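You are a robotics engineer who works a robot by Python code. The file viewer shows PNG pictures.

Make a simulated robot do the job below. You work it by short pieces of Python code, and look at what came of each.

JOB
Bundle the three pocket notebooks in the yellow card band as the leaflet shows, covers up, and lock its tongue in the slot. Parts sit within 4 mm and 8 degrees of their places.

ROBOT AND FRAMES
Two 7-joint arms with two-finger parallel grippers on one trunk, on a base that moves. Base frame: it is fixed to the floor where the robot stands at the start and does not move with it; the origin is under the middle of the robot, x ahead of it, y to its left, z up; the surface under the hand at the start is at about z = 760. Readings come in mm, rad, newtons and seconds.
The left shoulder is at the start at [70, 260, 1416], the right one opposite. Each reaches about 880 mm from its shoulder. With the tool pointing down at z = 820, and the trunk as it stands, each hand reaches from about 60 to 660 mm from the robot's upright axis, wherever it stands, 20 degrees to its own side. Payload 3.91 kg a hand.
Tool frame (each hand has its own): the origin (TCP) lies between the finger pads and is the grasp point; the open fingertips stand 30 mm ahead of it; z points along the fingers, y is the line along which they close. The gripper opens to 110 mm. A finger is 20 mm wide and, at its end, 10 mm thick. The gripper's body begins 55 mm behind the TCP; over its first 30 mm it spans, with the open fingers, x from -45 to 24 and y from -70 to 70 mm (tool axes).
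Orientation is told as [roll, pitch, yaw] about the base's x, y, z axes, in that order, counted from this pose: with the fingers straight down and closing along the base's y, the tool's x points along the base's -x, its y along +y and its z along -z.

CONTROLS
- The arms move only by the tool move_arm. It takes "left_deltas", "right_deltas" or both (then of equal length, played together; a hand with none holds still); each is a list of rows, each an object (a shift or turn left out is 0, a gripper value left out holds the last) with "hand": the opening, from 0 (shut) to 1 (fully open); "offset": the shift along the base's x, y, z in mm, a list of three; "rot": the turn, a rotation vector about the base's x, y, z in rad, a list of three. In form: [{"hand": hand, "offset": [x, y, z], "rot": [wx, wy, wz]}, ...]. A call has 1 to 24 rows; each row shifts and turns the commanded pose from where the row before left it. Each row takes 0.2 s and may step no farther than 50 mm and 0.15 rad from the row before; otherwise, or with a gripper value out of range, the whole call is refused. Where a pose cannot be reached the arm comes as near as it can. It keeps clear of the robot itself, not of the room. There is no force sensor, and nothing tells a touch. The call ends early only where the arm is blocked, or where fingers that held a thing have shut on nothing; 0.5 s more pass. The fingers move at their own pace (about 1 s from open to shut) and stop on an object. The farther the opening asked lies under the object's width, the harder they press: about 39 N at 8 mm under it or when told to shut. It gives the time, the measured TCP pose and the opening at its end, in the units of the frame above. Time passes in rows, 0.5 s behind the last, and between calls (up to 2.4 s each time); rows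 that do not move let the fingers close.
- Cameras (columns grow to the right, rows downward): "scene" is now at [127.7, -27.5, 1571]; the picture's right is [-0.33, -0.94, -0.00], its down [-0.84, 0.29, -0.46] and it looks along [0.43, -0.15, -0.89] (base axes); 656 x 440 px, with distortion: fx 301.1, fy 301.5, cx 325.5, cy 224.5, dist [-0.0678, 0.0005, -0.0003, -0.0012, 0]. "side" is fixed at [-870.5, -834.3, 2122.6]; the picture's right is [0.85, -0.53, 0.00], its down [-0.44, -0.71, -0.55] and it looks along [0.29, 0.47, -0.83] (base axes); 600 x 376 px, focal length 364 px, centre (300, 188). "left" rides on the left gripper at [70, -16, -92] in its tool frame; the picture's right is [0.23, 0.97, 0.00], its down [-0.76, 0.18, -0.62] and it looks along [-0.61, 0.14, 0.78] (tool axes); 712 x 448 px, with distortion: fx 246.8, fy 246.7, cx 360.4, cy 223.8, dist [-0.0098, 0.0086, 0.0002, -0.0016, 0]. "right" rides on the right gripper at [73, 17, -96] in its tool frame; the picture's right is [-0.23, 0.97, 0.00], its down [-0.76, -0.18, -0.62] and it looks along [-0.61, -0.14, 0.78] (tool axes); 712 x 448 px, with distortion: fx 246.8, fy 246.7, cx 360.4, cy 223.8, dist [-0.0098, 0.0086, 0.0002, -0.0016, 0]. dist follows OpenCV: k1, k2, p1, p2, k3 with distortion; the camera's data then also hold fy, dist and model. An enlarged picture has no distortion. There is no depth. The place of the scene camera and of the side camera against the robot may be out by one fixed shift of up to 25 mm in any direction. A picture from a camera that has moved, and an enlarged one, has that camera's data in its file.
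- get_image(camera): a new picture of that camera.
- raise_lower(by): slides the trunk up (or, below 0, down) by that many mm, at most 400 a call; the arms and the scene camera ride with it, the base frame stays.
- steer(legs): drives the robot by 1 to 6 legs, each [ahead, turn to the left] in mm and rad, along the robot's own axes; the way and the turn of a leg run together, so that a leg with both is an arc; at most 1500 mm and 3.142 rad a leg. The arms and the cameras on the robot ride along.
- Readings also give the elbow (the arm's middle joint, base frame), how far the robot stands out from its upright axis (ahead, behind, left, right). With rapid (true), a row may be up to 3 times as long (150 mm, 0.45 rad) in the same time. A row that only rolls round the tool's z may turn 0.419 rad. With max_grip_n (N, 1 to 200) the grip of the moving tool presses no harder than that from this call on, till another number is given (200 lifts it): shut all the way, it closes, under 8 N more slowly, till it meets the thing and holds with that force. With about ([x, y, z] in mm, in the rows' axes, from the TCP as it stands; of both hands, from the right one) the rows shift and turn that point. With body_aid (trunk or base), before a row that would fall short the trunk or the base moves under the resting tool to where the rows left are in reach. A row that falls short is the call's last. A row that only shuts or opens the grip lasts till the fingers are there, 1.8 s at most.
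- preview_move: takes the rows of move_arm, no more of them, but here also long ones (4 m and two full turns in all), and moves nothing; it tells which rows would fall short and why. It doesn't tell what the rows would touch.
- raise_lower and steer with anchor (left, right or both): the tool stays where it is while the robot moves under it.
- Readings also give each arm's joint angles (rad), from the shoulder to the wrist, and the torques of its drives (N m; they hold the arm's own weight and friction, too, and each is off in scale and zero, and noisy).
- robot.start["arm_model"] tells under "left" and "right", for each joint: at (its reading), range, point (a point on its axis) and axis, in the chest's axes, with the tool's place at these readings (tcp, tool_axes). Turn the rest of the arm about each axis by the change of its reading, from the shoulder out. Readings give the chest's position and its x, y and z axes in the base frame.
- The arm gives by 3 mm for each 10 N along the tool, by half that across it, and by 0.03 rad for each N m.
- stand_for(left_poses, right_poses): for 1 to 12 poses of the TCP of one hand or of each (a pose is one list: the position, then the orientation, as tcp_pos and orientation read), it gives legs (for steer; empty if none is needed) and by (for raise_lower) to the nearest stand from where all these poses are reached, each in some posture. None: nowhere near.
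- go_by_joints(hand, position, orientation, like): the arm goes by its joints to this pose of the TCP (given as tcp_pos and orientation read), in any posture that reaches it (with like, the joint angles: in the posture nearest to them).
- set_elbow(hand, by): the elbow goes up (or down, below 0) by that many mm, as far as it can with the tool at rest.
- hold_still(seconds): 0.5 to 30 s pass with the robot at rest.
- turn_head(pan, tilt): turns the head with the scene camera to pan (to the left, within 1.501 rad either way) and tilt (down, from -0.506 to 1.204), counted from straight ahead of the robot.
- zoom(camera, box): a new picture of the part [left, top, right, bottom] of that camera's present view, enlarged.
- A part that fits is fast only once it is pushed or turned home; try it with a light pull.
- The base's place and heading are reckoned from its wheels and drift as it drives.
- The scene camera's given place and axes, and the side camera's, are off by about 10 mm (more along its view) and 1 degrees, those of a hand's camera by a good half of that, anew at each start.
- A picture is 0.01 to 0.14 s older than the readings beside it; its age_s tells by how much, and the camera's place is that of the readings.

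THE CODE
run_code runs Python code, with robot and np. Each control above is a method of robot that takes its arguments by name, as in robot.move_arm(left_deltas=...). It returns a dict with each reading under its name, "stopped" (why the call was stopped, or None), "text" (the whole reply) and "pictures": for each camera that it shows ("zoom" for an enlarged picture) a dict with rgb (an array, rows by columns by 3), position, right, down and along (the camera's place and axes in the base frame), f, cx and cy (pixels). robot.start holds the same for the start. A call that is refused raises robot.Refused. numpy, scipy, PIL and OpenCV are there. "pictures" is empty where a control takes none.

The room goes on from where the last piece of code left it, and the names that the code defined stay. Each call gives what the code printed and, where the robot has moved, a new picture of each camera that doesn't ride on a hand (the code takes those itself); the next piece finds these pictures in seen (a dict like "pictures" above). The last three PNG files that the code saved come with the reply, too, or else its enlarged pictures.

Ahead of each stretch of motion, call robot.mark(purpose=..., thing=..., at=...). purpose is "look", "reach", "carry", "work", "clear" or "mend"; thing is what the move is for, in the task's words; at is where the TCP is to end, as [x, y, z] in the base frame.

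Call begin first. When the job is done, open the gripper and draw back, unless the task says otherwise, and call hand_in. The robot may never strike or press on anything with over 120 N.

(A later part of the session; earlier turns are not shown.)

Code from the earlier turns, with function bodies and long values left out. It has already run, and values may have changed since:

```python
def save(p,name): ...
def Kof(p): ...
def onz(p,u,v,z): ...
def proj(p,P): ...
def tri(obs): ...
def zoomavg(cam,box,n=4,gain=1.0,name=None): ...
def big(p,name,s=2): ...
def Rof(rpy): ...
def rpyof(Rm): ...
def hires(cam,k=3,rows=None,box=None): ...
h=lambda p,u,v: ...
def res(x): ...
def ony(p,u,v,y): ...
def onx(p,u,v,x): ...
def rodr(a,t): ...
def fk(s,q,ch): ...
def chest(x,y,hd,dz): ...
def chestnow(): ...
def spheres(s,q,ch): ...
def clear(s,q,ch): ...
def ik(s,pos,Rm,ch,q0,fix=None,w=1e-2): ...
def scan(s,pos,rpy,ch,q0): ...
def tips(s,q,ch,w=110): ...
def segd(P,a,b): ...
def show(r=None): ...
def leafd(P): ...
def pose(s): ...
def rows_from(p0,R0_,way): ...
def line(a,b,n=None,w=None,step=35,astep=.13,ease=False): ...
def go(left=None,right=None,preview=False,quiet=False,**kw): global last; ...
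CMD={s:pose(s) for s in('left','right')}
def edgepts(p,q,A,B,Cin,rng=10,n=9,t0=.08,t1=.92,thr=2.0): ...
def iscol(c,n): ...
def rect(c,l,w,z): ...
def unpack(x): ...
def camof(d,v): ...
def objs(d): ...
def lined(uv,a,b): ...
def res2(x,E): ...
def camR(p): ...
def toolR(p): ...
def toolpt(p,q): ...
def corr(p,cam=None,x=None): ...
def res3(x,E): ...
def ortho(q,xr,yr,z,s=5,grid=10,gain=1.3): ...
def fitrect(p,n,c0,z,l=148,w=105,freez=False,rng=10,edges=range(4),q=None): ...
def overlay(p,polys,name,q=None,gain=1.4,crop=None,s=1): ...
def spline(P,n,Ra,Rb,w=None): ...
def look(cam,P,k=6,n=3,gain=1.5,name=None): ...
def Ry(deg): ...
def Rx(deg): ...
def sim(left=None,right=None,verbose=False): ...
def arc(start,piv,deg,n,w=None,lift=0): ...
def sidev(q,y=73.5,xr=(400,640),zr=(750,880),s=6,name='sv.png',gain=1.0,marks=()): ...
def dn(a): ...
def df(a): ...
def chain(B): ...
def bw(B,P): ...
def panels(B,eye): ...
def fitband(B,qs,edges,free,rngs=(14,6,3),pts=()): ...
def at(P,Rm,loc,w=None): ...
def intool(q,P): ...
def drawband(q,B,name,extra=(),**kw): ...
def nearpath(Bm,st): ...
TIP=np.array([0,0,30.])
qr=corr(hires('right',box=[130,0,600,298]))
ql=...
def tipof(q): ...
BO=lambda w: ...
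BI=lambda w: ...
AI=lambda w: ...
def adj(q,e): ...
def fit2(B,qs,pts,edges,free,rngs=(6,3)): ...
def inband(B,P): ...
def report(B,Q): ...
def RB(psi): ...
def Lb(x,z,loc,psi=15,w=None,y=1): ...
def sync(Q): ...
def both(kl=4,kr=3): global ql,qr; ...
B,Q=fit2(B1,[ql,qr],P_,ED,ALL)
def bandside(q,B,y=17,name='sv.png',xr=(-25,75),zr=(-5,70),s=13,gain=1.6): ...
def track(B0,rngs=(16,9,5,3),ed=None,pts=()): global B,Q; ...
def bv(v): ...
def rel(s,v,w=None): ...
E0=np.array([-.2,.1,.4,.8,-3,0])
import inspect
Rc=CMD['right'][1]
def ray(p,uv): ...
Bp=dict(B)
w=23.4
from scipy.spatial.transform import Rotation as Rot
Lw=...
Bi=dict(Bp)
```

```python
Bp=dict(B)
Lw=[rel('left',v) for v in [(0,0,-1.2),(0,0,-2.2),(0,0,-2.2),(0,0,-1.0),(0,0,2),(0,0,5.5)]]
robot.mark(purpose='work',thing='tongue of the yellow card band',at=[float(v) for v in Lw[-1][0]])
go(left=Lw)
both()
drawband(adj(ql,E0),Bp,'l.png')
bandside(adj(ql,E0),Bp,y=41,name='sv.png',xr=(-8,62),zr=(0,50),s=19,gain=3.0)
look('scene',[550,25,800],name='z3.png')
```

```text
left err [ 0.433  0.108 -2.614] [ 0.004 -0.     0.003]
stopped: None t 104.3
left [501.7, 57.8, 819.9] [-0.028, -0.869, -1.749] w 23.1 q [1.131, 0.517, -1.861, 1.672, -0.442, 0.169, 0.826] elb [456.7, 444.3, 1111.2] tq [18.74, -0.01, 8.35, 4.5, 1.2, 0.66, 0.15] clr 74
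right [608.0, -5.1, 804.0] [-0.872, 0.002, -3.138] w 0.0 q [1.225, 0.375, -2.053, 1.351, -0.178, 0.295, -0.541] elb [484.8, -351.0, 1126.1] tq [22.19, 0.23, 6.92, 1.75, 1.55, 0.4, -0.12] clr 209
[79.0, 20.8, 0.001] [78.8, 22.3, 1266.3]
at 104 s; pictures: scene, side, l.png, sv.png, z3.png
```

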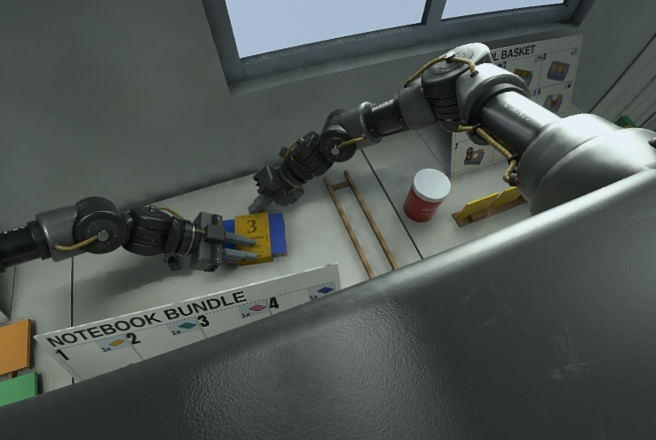

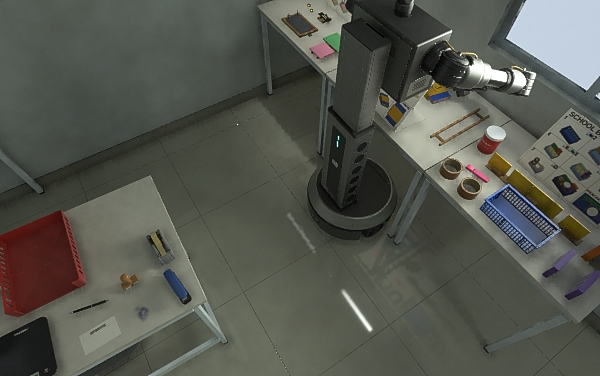

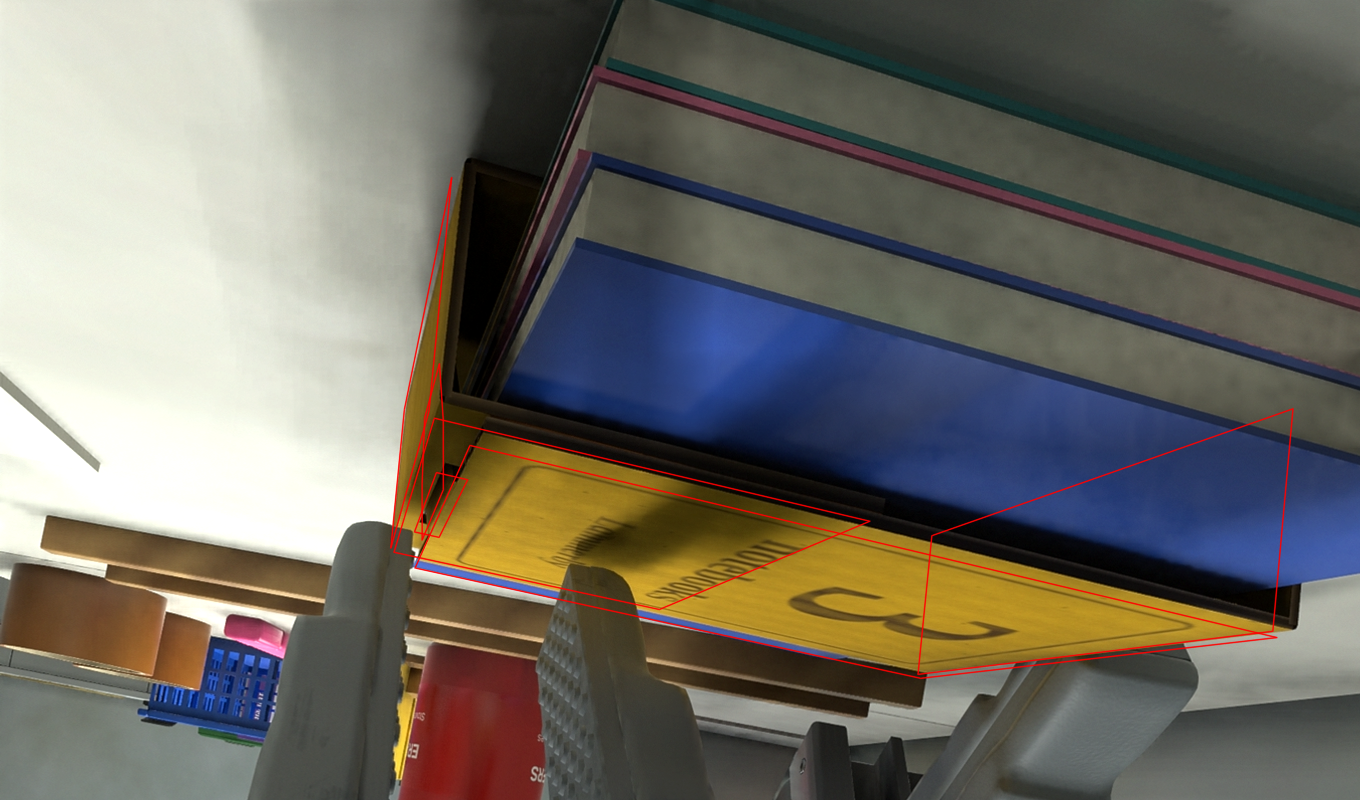

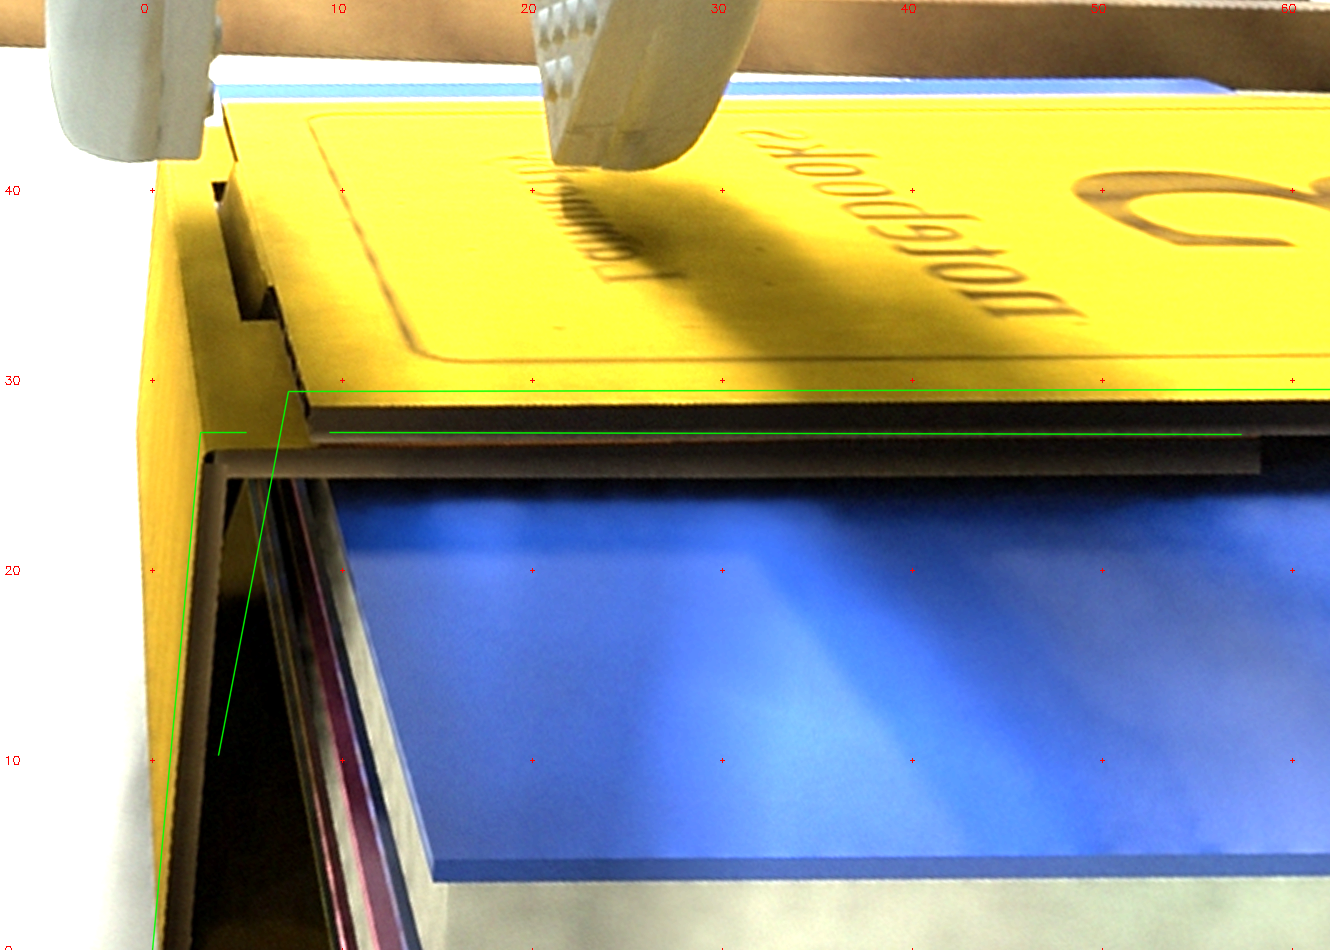

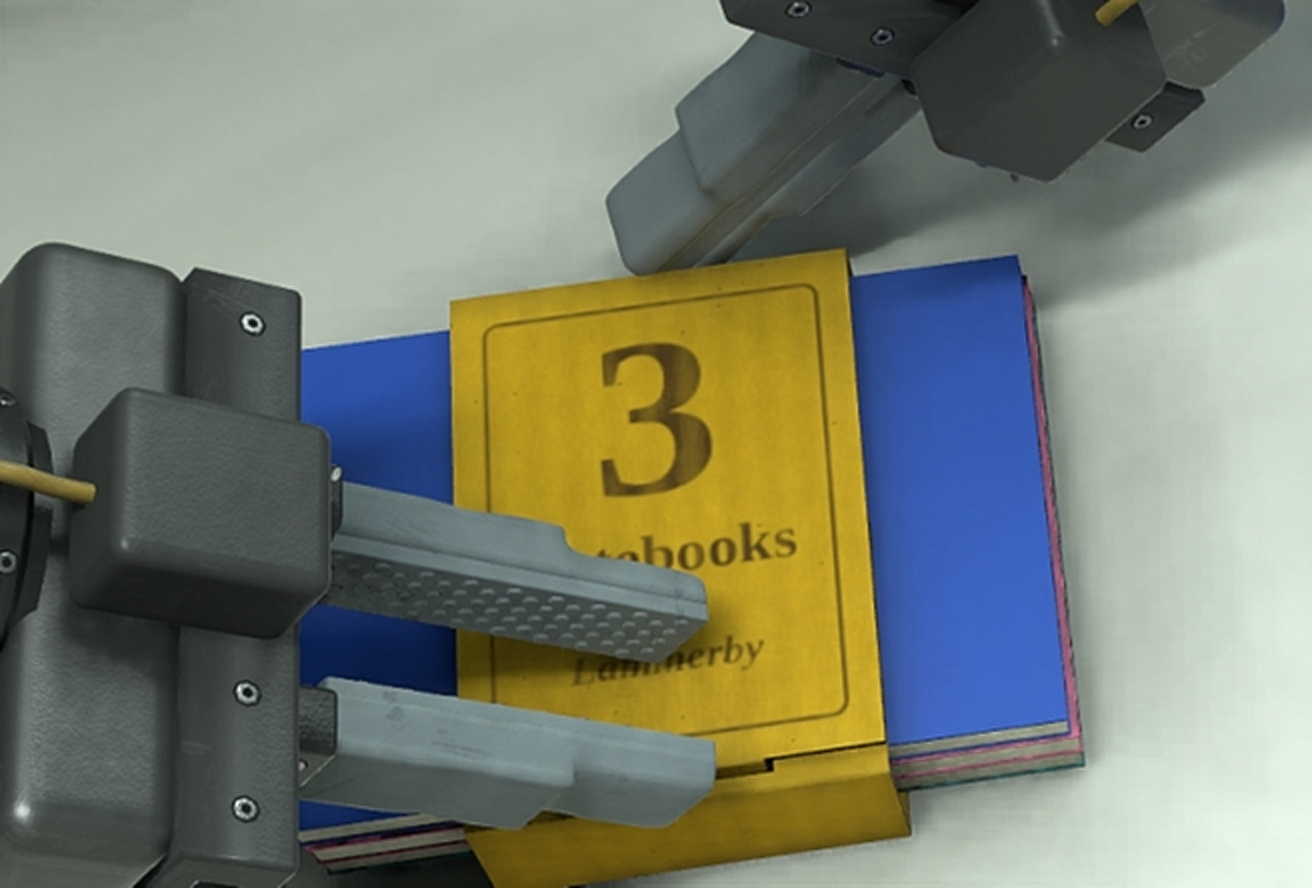

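```python
Bi=dict(Bp); Bi.update(x=Bp['x']+1.5)
track(Bi,rngs=(4,3),pts=[(0,'nwall',0,(467,160)),(0,'nwall',1,(442,398)),(0,'top',1,(484,431)),(0,'top',0,(1297,630)),(0,'flap',1,(882,510)),(0,'top',2,(419,558))])
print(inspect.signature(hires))
P=bw(B,np.array([4,15,20.]))
q=look('left',np.array(P).reshape(3),k=6,n=8,gain=5,name='z1.png')
bandside(Q[0],B,y=15,name='sv.png',xr=(-10,25),zr=(0,36),s=26,gain=6.0)
```

```text
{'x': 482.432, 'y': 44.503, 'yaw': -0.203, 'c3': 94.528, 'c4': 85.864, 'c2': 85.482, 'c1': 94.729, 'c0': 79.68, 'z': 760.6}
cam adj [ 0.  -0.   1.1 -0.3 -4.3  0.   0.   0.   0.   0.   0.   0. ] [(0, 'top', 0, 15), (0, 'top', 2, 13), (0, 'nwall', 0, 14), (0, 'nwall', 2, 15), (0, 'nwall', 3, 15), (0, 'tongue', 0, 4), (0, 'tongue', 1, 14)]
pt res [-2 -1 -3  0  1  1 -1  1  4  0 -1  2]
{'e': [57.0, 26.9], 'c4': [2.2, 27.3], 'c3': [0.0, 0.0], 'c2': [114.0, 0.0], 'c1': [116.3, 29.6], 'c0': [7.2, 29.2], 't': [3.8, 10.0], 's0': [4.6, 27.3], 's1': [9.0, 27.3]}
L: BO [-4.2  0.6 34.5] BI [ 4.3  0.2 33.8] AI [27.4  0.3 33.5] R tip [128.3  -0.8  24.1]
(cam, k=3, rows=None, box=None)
at 104 s; pictures: z1.png, sv.png
```

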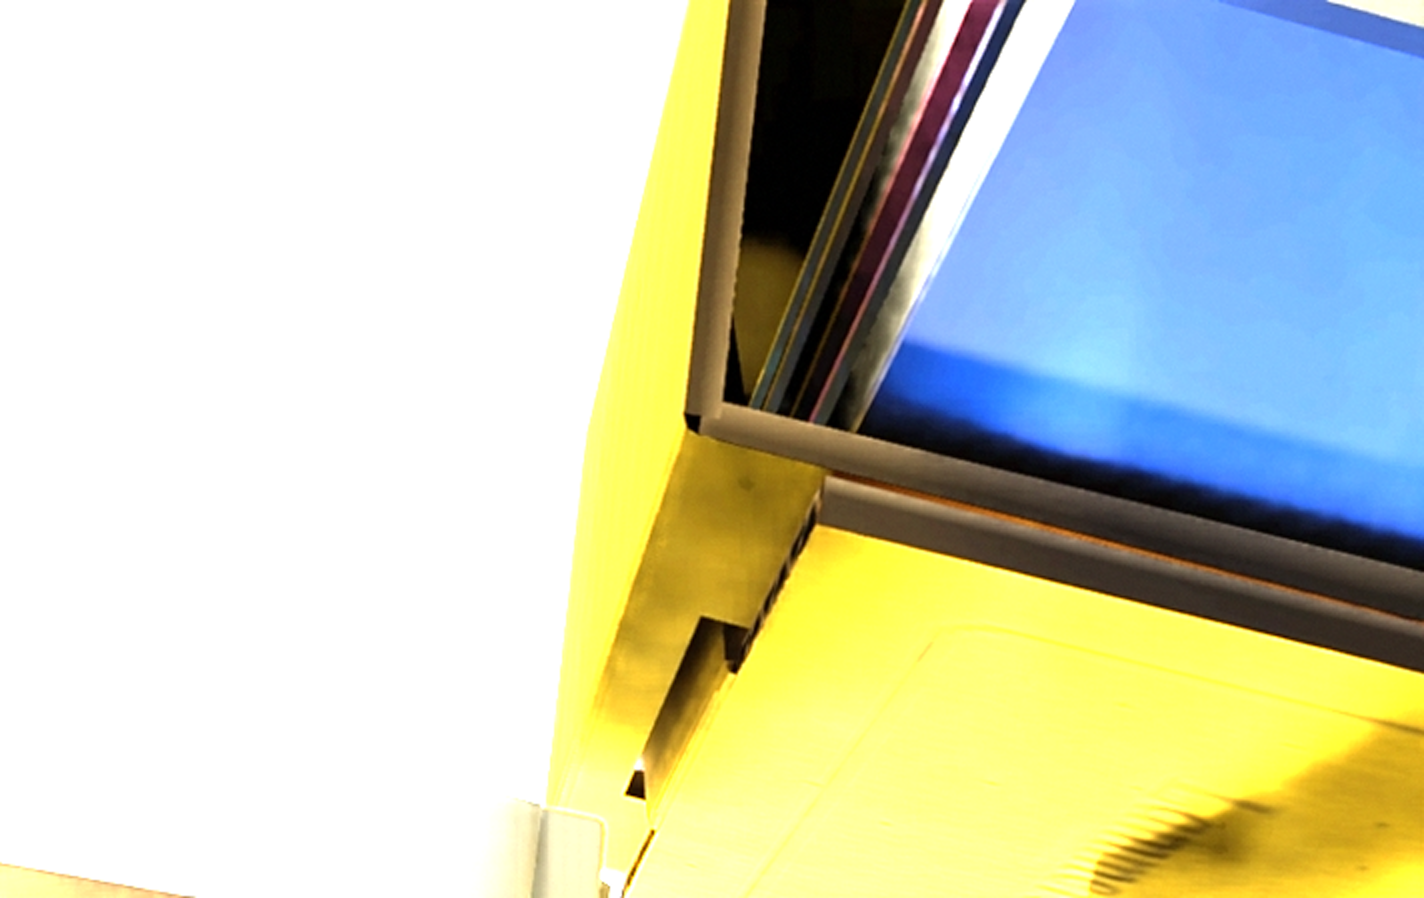

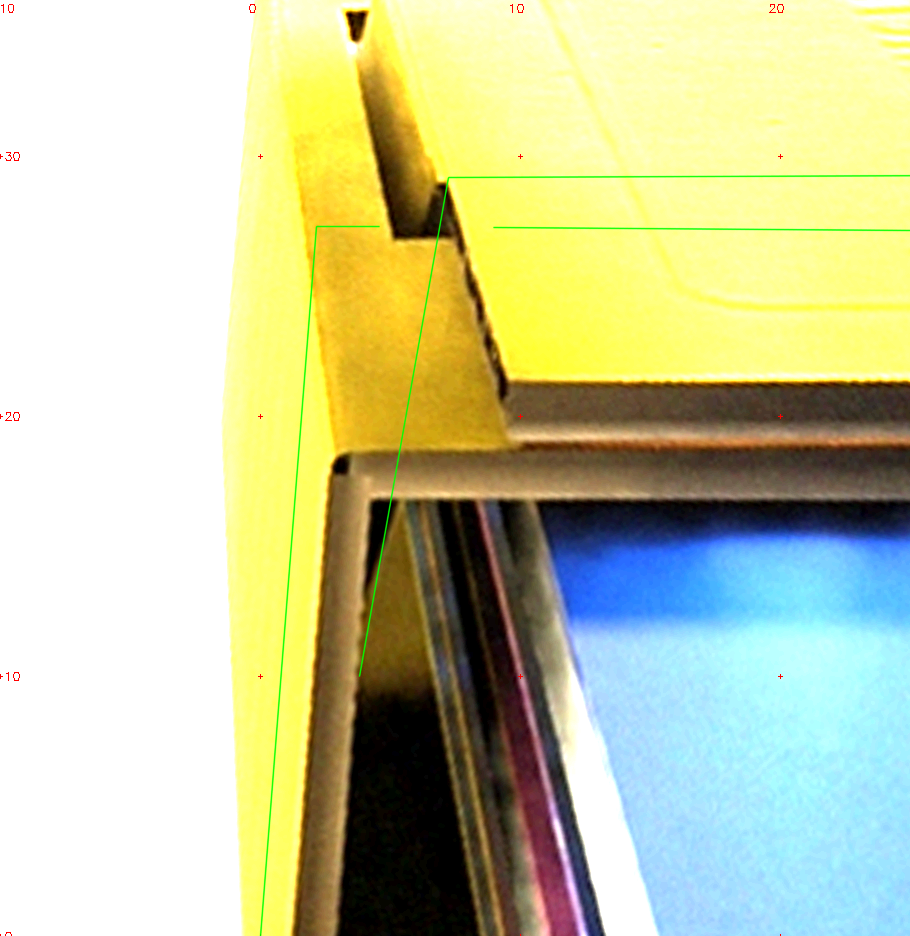

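```python
pn=panels(B)
for k,v in pn.items(): print(k,np.round(inband(B,v),1).tolist())
def Rv(yaw): return rodr(np.array([0,0,1.]),yaw)@np.diag([1.,-1,-1])
def W3(p): return np.array(bw(B,np.array(p,float))).reshape(3)
sync(Q)
print(CMD['left'][0],CMD['right'][0])
Rc=CMD['right'][1]; pc=CMD['right'][0]
Rmid=Rot.from_rotvec(Rot.from_matrix(Rv(B['yaw'])@Rc.T).as_rotvec()*0.3).as_matrix()@Rc
Rw1=[rel('right',(2.5,0,0)),rel('right',(7,0,3))]
Rw1+=spline([Rw1[-1][0],W3((138,-18,58)),W3((134,-14,76))],3,Rc,Rmid)
Rw1=[(p,R,w) for (p,R,_),w in zip(Rw1,[None,None,None,10,30])]
for w in Rw1: print(np.round(inband(B,w[0]+w[1]@TIP),1))
Rw2=spline([Rw1[-1][0],W3((115,-6,95)),W3((82,0,92)),W3((68,0,70))],9,Rmid,Rv(B['yaw']),w=92)
Lc=CMD['left']
Lw2=spline([Lc[0],Lc[0]+np.array([4,25,18]),Lc[0]+np.array([12,80,36]),Lc[0]+np.array([18,115,42])],7,Lc[1],Lc[1],w=60)
Lw2+= [Lw2[-1]]*2
sim([(Lc[0],Lc[1],None)]*len(Rw1)+Lw2,Rw1+Rw2,verbose=True)
print(go(right=Rw1+Rw2,left=[(Lc[0],Lc[1],None)]*len(Rw1)+Lw2,preview=True))
print([ (j['range']) for j in robot.start['arm_model']['right']['joints']] if 'joints' in robot.start['arm_model']['right'] else robot.start['arm_model']['right'])
```

```text
Traceback (most recent call last):
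  File "code86", line 2, in <module>
    pn=panels(B)
TypeError: panels() missing 1 required positional argument: 'eye'
at 104 s; pictures: none, as the robot has not moved
```

```python
pn=panels(B,np.array([400,200,900.]))
for k,v in pn.items(): print(k,np.round(inband(B,v),1).tolist())
def Rv(yaw): return rodr(np.array([0,0,1.]),yaw)@np.diag([1.,-1,-1])
def W3(p): return np.array(bw(B,np.array(p,float))).reshape(3)
sync(Q)
print(CMD['left'][0],CMD['right'][0])
Rc=CMD['right'][1]; pc=CMD['right'][0]
Rmid=Rot.from_rotvec(Rot.from_matrix(Rv(B['yaw'])@Rc.T).as_rotvec()*0.3).as_matrix()@Rc
Rw1=[rel('right',(2.5,0,0)),rel('right',(7,0,3))]
Rw1+=spline([Rw1[-1][0],W3((138,-18,58)),W3((134,-14,76))],3,Rc,Rmid)
Rw1=[(p,R,w) for (p,R,_),w in zip(Rw1,[None,None,None,10,30])]
for w in Rw1: print(np.round(inband(B,w[0]+w[1]@TIP),1))
Rw2=spline([Rw1[-1][0],W3((115,-6,95)),W3((82,0,92)),W3((68,0,70))],9,Rmid,Rv(B['yaw']),w=92)
Lc=CMD['left']
Lw2=spline([Lc[0],Lc[0]+np.array([4,25,18]),Lc[0]+np.array([12,80,36]),Lc[0]+np.array([18,115,42])],7,Lc[1],Lc[1],w=60)
Lw2+= [Lw2[-1]]*2
sim([(Lc[0],Lc[1],None)]*len(Rw1)+Lw2,Rw1+Rw2,verbose=True)
print(go(right=Rw1+Rw2,left=[(Lc[0],Lc[1],None)]*len(Rw1)+Lw2,preview=True))
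print(str(robot.start['arm_model']['right'])[:1500])
```

```text
flap [[2.2, 40.0, 28.1], [57.0, 40.0, 27.7], [57.0, -40.0, 27.7], [2.2, -40.0, 28.1]]
nwall [[-0.7, 40.0, 0.1], [1.4, 40.0, 27.4], [1.4, -40.0, 27.4], [-0.7, -40.0, 0.1]]
fwall [[113.3, 40.0, 0.1], [115.6, 40.0, 29.7], [115.6, -40.0, 29.7], [113.3, -40.0, 0.1]]
top [[116.3, 40.0, 30.4], [7.2, 40.0, 30.0], [7.2, -40.0, 30.0], [116.3, -40.0, 30.4]]
slot [[4.6, 19.0, 28.0], [9.0, 19.0, 28.0], [9.0, -19.0, 28.0], [4.6, -19.0, 28.0]]
tongue [[6.5, 17.0, 29.3], [4.8, 17.0, 19.7], [3.1, 12.0, 10.1], [3.1, -12.0, 10.1], [4.8, -17.0, 19.7], [6.5, -17.0, 29.3]]
[501.7    57.794 821.026] [608.   -5.1 804. ]
[[130.8  -0.8  24.1]]
[[135.3  -0.8  27.1]]
[[134.7   1.3  32.8]]
[[132.6   3.6  44.7]]
[[131.1   3.   51.4]]
0 [  0.   0.  74. 207.  81.  46. 788.] [ 1.13  0.52 -1.86  1.67 -0.44  0.17  0.82] [ 1.22  0.37 -2.05  1.33 -0.18  0.31 -0.54] (np.int64(24), np.int64(22))
1 [  0.   0.  74. 208.  84.  42. 791.] [ 1.13  0.52 -1.86  1.67 -0.44  0.17  0.82] [ 1.23  0.37 -2.05  1.32 -0.18  0.32 -0.54] (np.int64(24), np.int64(22))
2 [  0.   0.  74. 210.  73.  44. 805.] [ 1.13  0.52 -1.86  1.67 -0.44  0.17  0.82] [ 1.28  0.35 -2.06  1.37 -0.26  0.24 -0.48] (np.int64(24), np.int64(22))
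3 [  0.   0.  74. 214.  64.  47. 805.] [ 1.13  0.52 -1.86  1.67 -0.44  0.17  0.82] [ 1.34  0.32 -2.08  1.43 -0.34  0.16 -0.4 ] (np.int64(24), np.int64(22))
4 [  0.   0.  74. 216.  58.  49. 805.] [ 1.13  0.52 -1.86  1.67 -0.44  0.17  0.82] [ 1.4   0.29 -2.09  1.47 -0.42  0.11 -0.32] (np.int64(24), np.int64(22))
5 [  0.   0.  76. 215.  56.  52. 811.] [ 1.14  0.54 -1.86  1.68 -0.45  0.18  0.82] [ 1.43  0.26 -2.1   1.48 -0.48  0.07 -0.26] (np.int64(24), np.int64(22))
6 [  0.   0.  82. 207.  57.  57. 821.] [ 1.16  0.57 -1.86  1.71 -0.46  0.19  0.82] [ 1.47  0.22 -2.11  1.51 -0.55  0.04 -0.19] (np.int64(24), np.int64(22))
7 [  0.   0.  88. 198.  62.  65. 830.] [ 1.19  0.62 -1.86  1.73 -0.47  0.22  0.81] [ 1.5   0.18 -2.11  1.53 -0.61  0.02 -0.11] (np.int64(24), np.int64(22))
8 [  0.   0.  95. 186.  70.  76. 838.] [ 1.21  0.68 -1.87  1.75 -0.48  0.26  0.8 ] [ 1.52  0.13 -2.11  1.55 -0.68 -0.01 -0.03] (np.int64(24), np.int64(22))
9 [  0.   0. 102. 170.  77.  90. 843.] [ 1.23  0.72 -1.87  1.75 -0.49  0.31  0.77] [ 1.53  0.08 -2.12  1.57 -0.75 -0.03  0.05] (np.int64(24), np.int64(22))
10 [  0.   0. 107. 159.  84. 101. 846.] [ 1.24  0.76 -1.88  1.74 -0.5   0.34  0.75] [ 1.54  0.03 -2.12  1.57 -0.81 -0.04  0.12] (np.int64(24), np.int64(22))
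11 [  0.   0. 110. 151.  85. 108. 847.] [ 1.24  0.77 -1.88  1.74 -0.51  0.36  0.74] [ 1.53 -0.03 -2.14  1.54 -0.87 -0.03  0.17] (np.int64(24), np.int64(22))
12 [  0.   0. 110. 147.  78. 111. 847.] [ 1.24  0.77 -1.88  1.74 -0.51  0.36  0.74] [ 1.52 -0.08 -2.16  1.49 -0.92 -0.01  0.2 ] (np.int64(24), np.int64(22))
13 [  0.   0. 110. 145.  72. 113. 847.] [ 1.24  0.77 -1.88  1.74 -0.51  0.36  0.74] [ 1.51 -0.14 -2.17  1.44 -0.97  0.02  0.23] (np.int64(24), np.int64(22))
ikerr [0. 0.] leafL,leafR,arms,wall,zmin [ 74. 145.  56.  42. 788.]
every row is in reach
{'at': [1.24931, 0.77109, -1.43867, 1.505, -1.45997, -0.22183, 2.27713], 'range': [[-1.15192, 2.96706], [-0.40143, 2.56563], [-2.56563, 2.56563], [0.03491, 2.51327], [-1.46608, 1.46608], [-2.00713, 2.00713], [-3.00197, 3.00197]], 'point': [[69.7, -187.6, 0.1], [69.7, -259.9, 0.1], [147.0, -339.0, -25.6], [348.8, -501.6, -88.4], [540.3, -370.6, -120.3], [529.2, -357.7, -195.9], [529.2, -357.7, -250.9]], 'axis': [[0.0, -1.0, 0.0002], [-0.3158, -0.0001, -0.9488], [0.6805, -0.6969, -0.2263], [0.2258, -0.0944, 0.9696], [0.6331, -0.7422, -0.2197], [0.7608, 0.649, 0.0001], [0.0002, -0.0001, -1.0]], 'slides': [False, False, False, False, False, False, False], 'tcp': [529.3, -357.7, -385.9], 'tool_axes': [[-1.0, 0.0, -0.0002], [0.0, 1.0, -0.0001], [0.0002, -0.0001, -1.0]]}
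at 104 s; pictures: scene, side
```

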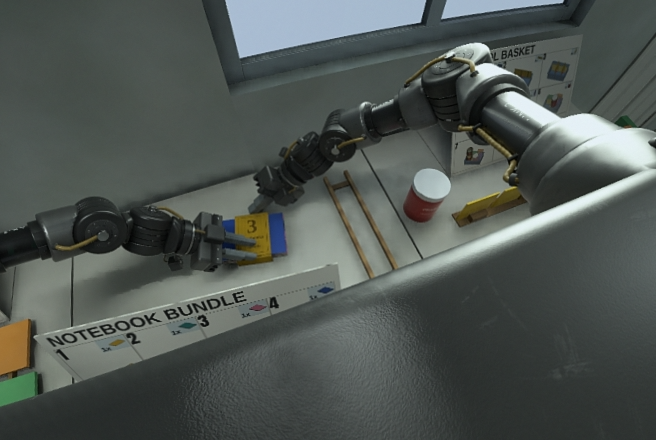

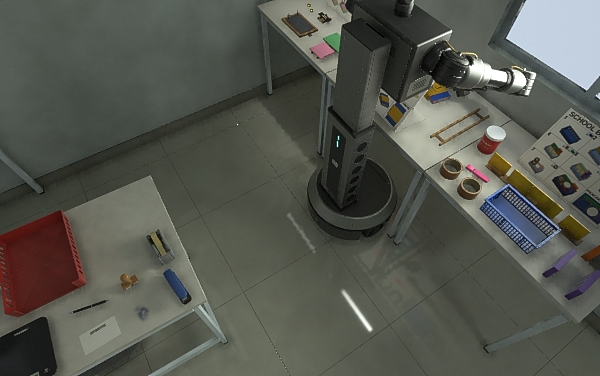

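```python
Bp=dict(B)
robot.mark(purpose='reach',thing='top panel of the yellow card band, for a light pull',at=[float(v) for v in W3((68,0,57))])
go(right=Rw1)
both()
bandside(adj(ql,E0),Bp,y=41,name='sv.png',xr=(-20,130),zr=(-5,60),s=9,gain=2.0)
q=look('left',W3((4,15,20)),k=6,n=8,gain=5,name='z1.png')
look('scene',[550,25,800],name='z3.png')
```

```text
right err [-2.278 -0.437  0.6  ] [ 0.002 -0.002 -0.007]
stopped: None t 105.9
left [501.6, 57.6, 819.7] [-0.028, -0.869, -1.749] w 23.1 q [1.129, 0.517, -1.861, 1.67, -0.442, 0.169, 0.824] elb [456.7, 444.3, 1111.2] tq [18.31, -0.39, 9.06, 3.18, 1.24, 0.56, 0.12] clr 75
right [608.6, 3.4, 837.2] [-0.613, -0.015, 3.077] w 29.6 q [1.4, 0.298, -2.091, 1.487, -0.414, 0.089, -0.316] elb [513.7, -325.8, 1187.7] tq [23.32, -0.74, 7.44, 0.91, 1.36, 0.21, -0.13] clr 215
[79.0, 20.8, 0.001] [80.0, 23.0, 1265.8]
at 106 s; pictures: scene, side, sv.png, z1.png, z3.png
```

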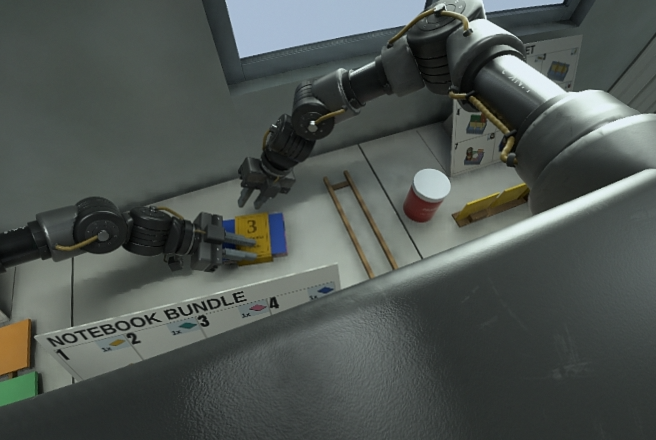

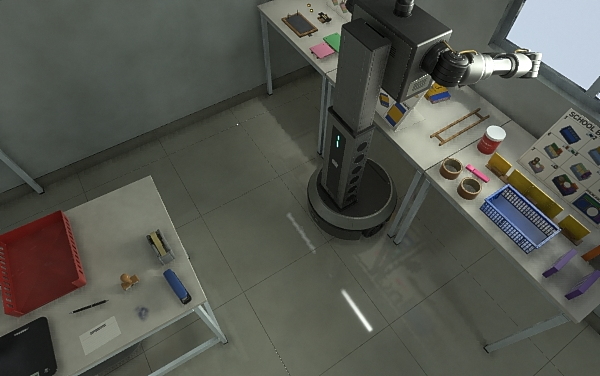

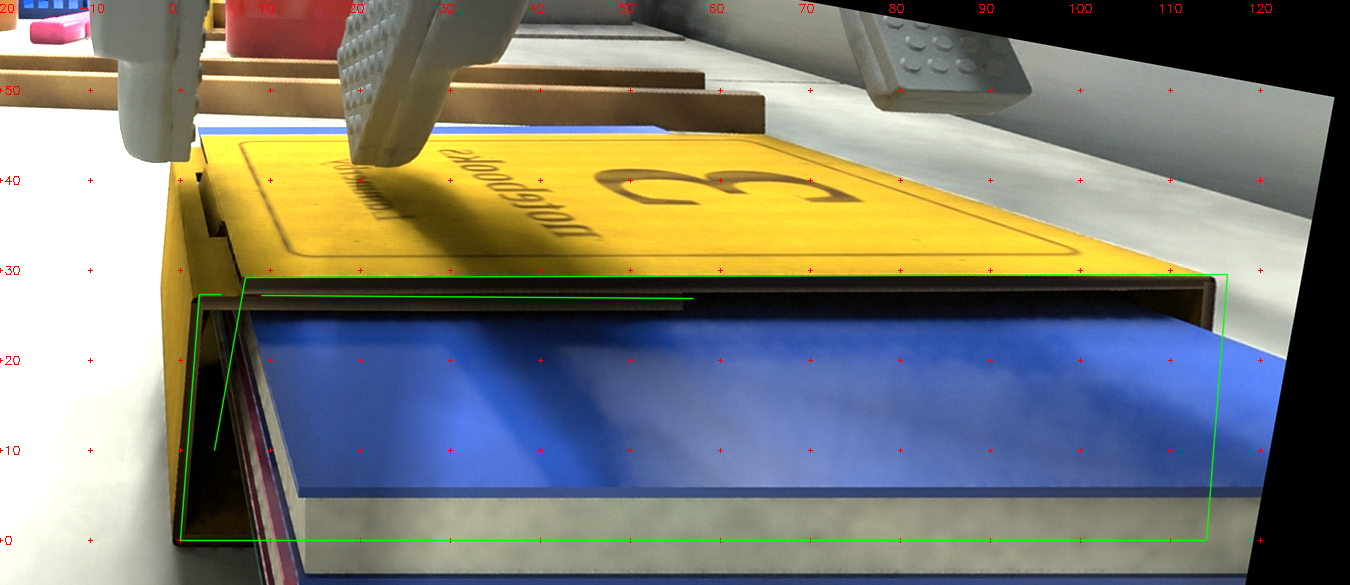

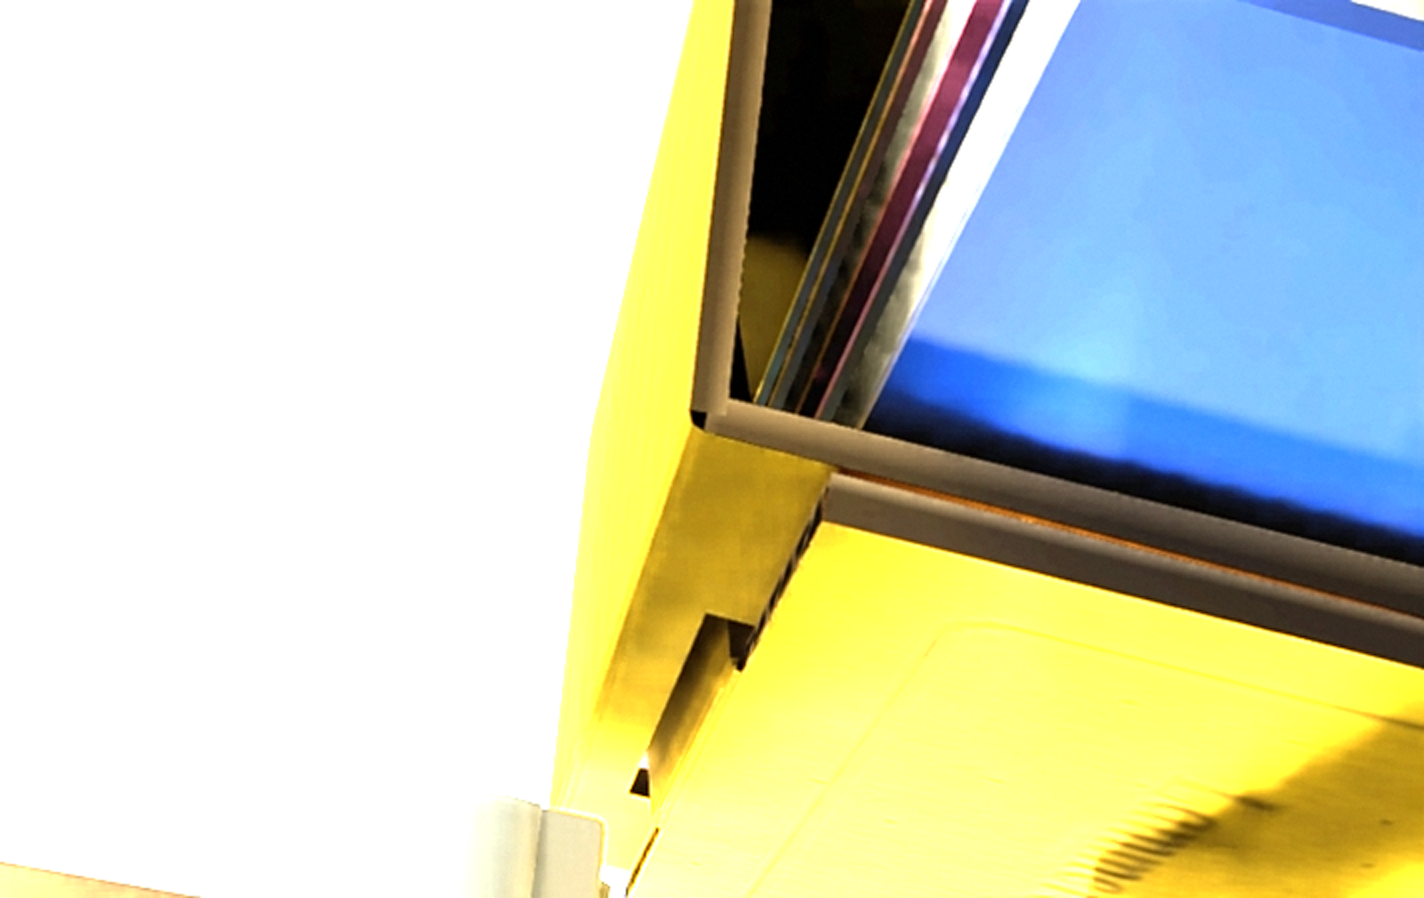

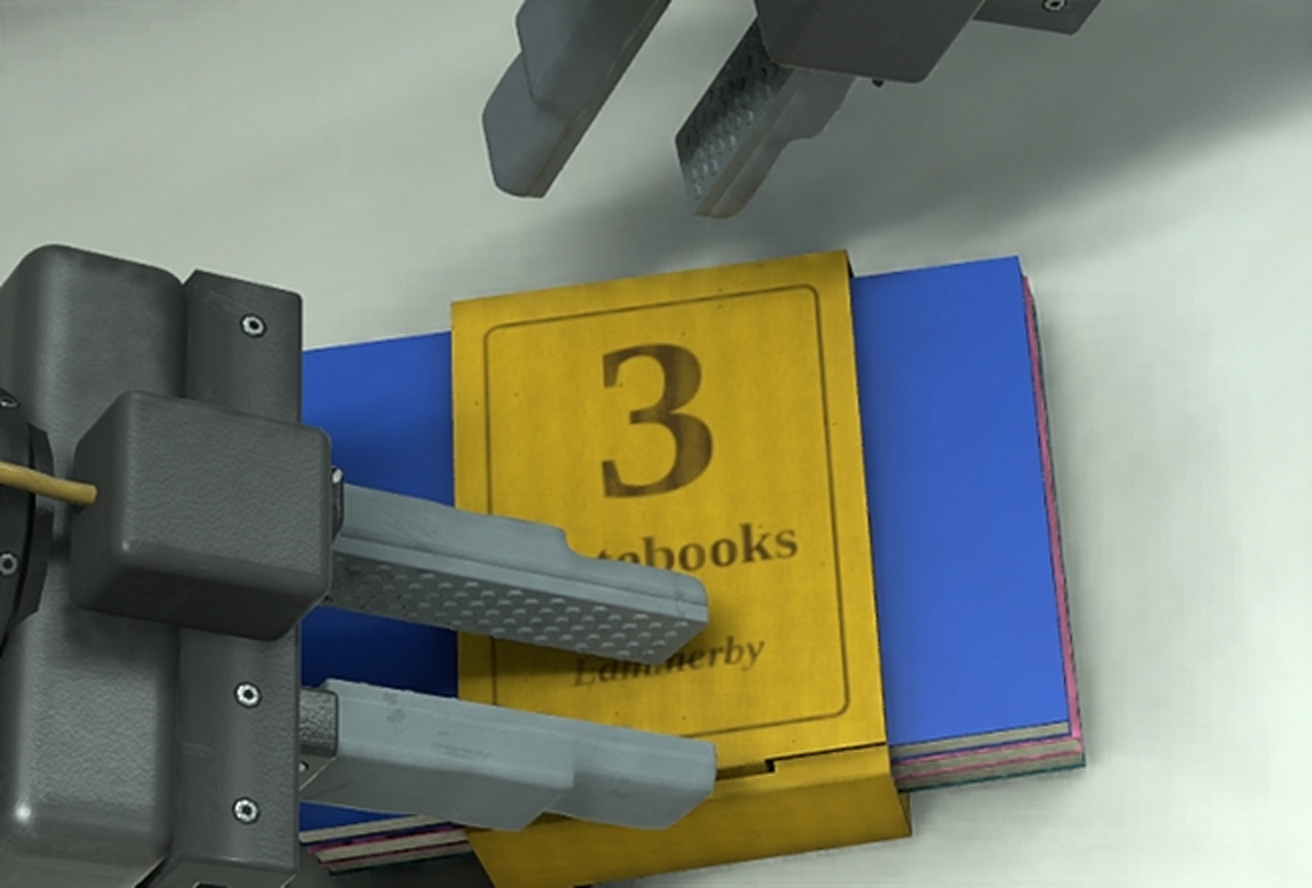

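```python
Rw2=spline([Rw1[-1][0],W3((115,-6,92)),W3((82,0,88)),W3((68,0,64))],9,Rmid,Rv(B['yaw']),w=90)
for w in Rw2: print(np.round(inband(B,w[0]+w[1]@np.array([0,54,30])),1))
sim(Lw2,Rw2)
robot.mark(purpose='reach',thing='top panel of the yellow card band, for a light pull',at=[float(v) for v in W3((68,0,57))])
go(left=Lw2,right=Rw2)
both()
drawband(adj(ql,E0),Bp,'l.png')
drawband(qr,Bp,'r.png')
look('scene',[550,25,800],name='z3.png')
```

```text
[[134.1 -43.1  26.5]]
[[128.3 -44.   35.3]]
[[119.5 -44.2  42.9]]
[[106.7 -44.3  45.3]]
[[ 91.6 -44.7  46.4]]
[[ 81.  -46.7  46.3]]
[[ 74.2 -49.1  41.1]]
[[ 70.1 -51.6  35.7]]
[[ 68. -54.  34.]]
ikerr [0. 0.] leafL,leafR,arms,wall,zmin [ 77. 145.  55.  52. 811.]
left err [-0.1    0.106  1.674] [0.001 0.004 0.   ]
right err [-0.842  0.174 -0.5  ] [ 0.003 -0.004 -0.003]
stopped: None t 108.2
left [519.6, 172.9, 864.7] [-0.028, -0.869, -1.749] w 60.3 q [1.251, 0.773, -1.88, 1.744, -0.513, 0.358, 0.754] elb [423.0, 525.6, 1162.5] tq [17.5, 0.6, 8.36, 3.61, 1.24, 0.62, 0.12] clr 111
right [548.2, 31.0, 824.1] [-0.004, 0.003, 2.936] w 90.1 q [1.491, -0.124, -2.149, 1.431, -0.995, -0.005, 0.209] elb [518.0, -167.0, 1219.9] tq [22.02, -1.35, 6.07, 0.04, 0.09, 0.0, -0.11] clr 144
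[79.0, 20.8, 0.001] [79.8, 24.2, 1264.5]
at 108 s; pictures: scene, side, l.png, r.png, z3.png
```

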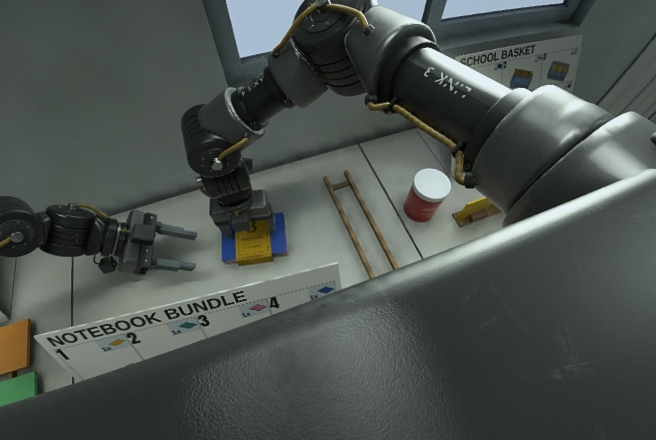

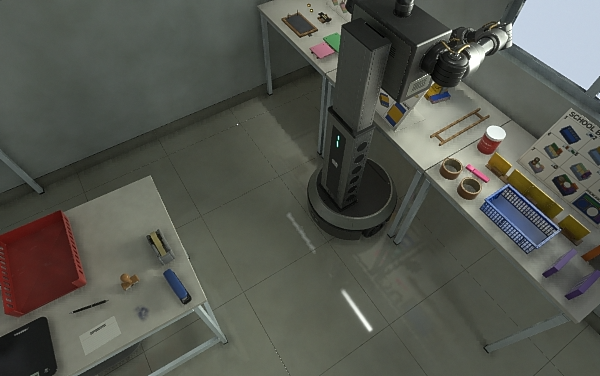

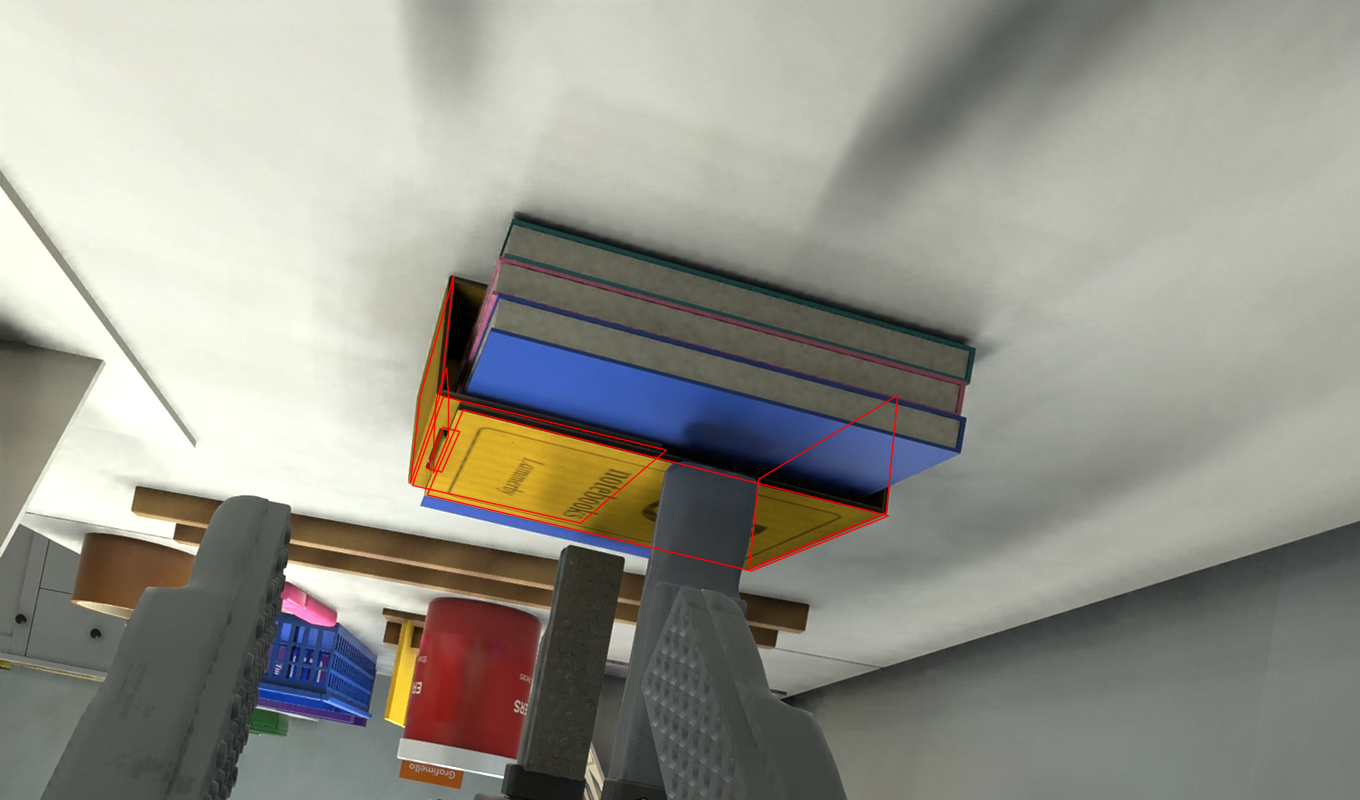

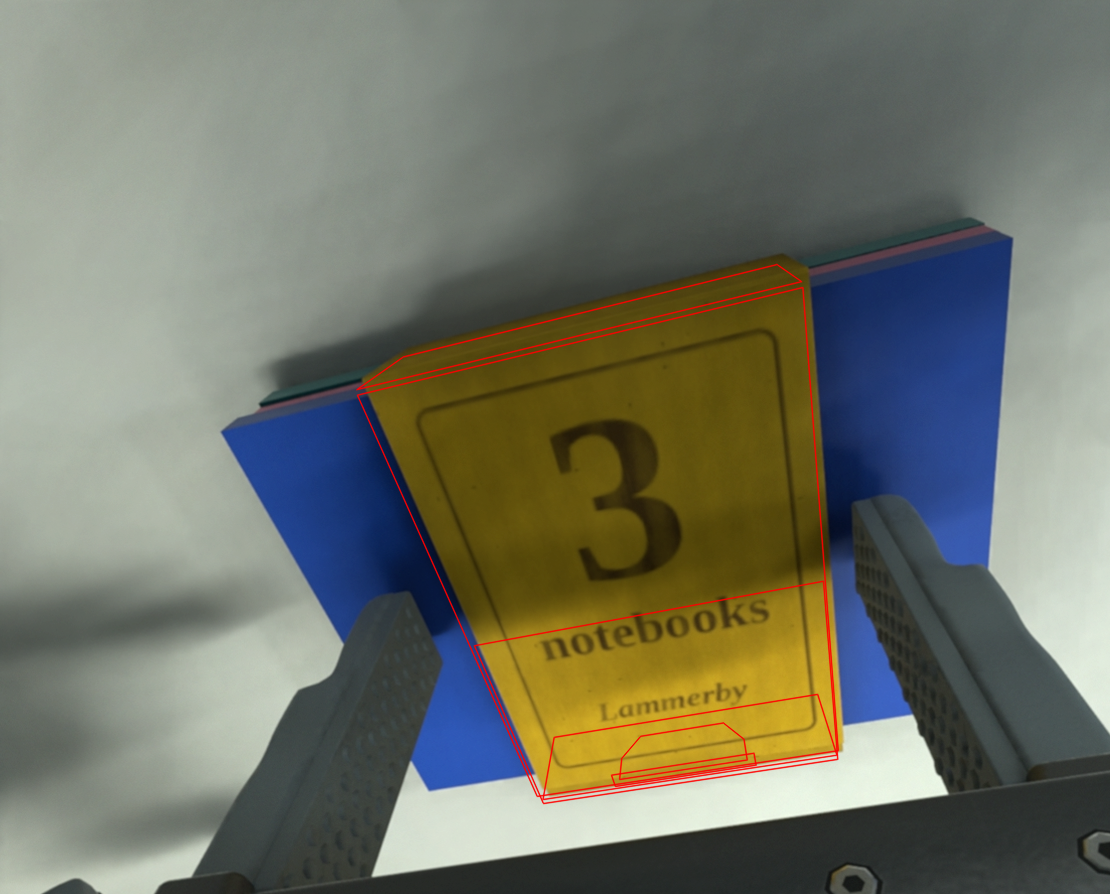

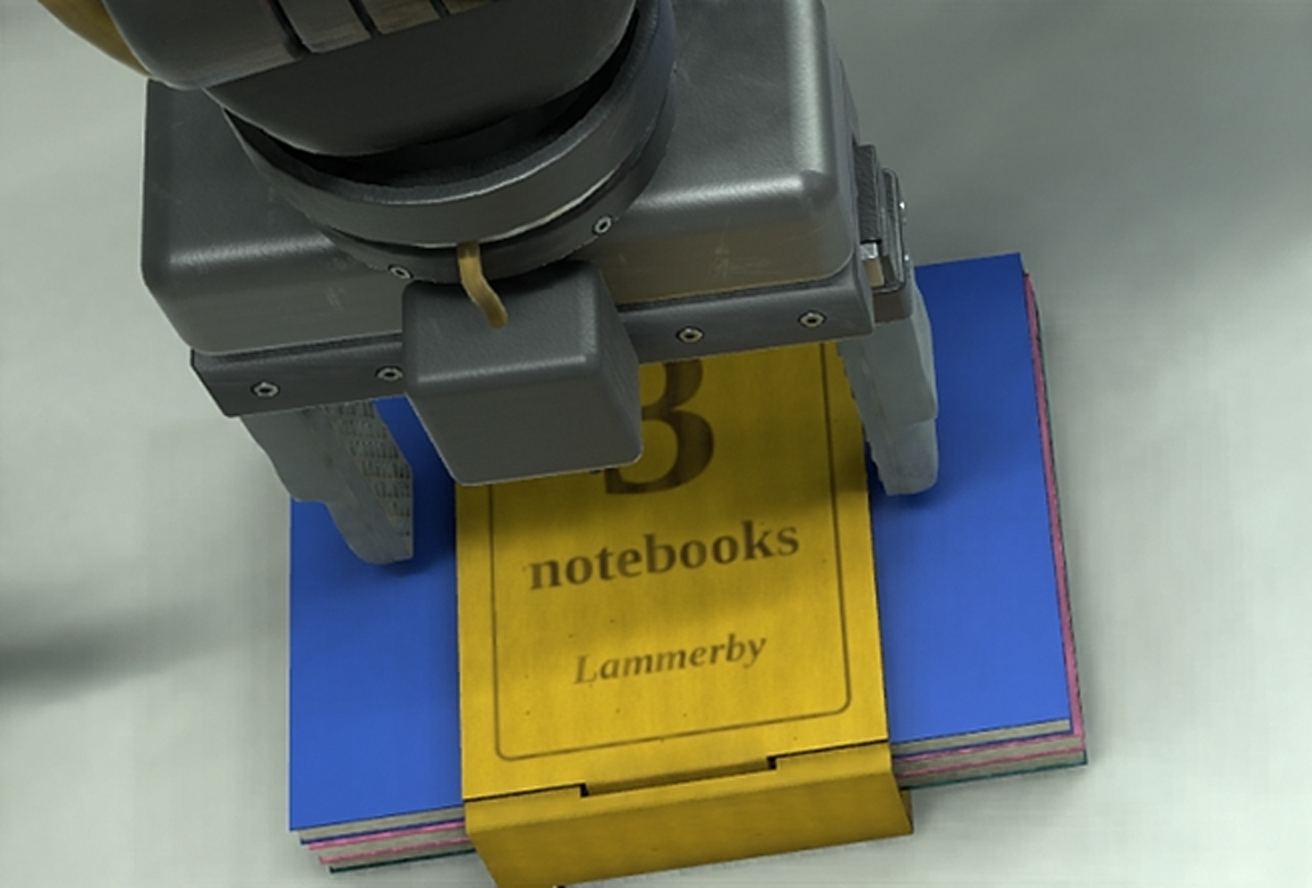

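```python
track(dict(Bp),rngs=(5,3),pts=[(0,'nwall',0,(450,276)),(0,'nwall',1,(437,393)),(0,'top',0,(888,515)),(1,'top',0,(362,381)),(1,'top',3,(808,270)),(1,'flap',3,(843,750)),(1,'flap',0,(545,796))])
print(Q[1]['tcp'],Rot.from_matrix(Q[1]['Rt']@Rv(B['yaw']).T).as_rotvec())
ft=[np.array([Q[1]['tcp']+Q[1]['Rt']@np.array(p) for p in [(9.7,s*45.05,30),(-9.7,s*45.05,30),(-9.7,s*45.05,20),(9.7,s*45.05,20)]]) for s in (1,-1)]
for f_ in ft: print(np.round(inband(B,f_[:2]),1))
nb=np.array([W3((x,y,24.75)) for x,y in [(8.5,74),(113.5,74),(113.5,-74),(8.5,-74)]])
drawband(Q[0],B,'l.png',extra=ft+[nb])
drawband(Q[1],B,'r.png',extra=ft+[nb])
bandside(Q[0],B,y=45,name='sv.png',xr=(-10,125),zr=(-10,60),s=10,gain=1.5)
```

```text
{'x': 482.688, 'y': 43.427, 'yaw': -0.199, 'c3': 94.682, 'c4': 83.767, 'c2': 84.691, 'c1': 95.424, 'c0': 76.299, 'z': 760.6}
cam adj [ 0.9 -0.9  0.1 -0.2 -2.   1.6 -0.9  1.   0.9  0.2 -0.2 -0.8] [(1, 'top', 0, 15), (1, 'top', 2, 15), (1, 'flap', 2, 15), (0, 'top', 0, 11), (0, 'top', 2, 10), (0, 'nwall', 0, 13), (0, 'nwall', 2, 15), (0, 'nwall', 3, 15), (0, 'tongue', 0, 15), (0, 'tongue', 1, 15)]
pt res [-1  0 -1 -1 -2  1 -1  0  1  0  0  1  3  0]
{'e': [57.0, 28.8], 'c4': [2.2, 27.3], 'c3': [0.0, 0.0], 'c2': [114.0, 0.0], 'c1': [116.7, 29.6], 'c0': [7.6, 29.4], 't': [3.1, 10.4], 's0': [4.6, 27.4], 's1': [9.0, 27.5]}
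L: BO [-27.4 117.2  78.7] BI [-18.9 116.8  77.9] AI [ 41.4 116.9  77. ] R tip [65.7  1.7 34.4]
[547.297  31.983 824.987] [ 0.002 -0.003 -0.007]
[[ 75.1 -43.5  34.3]
 [ 55.7 -43.3  34.2]]
[[75.7 46.6 34.5]
 [56.3 46.8 34.5]]
at 108 s; pictures: l.png, r.png, sv.png
```

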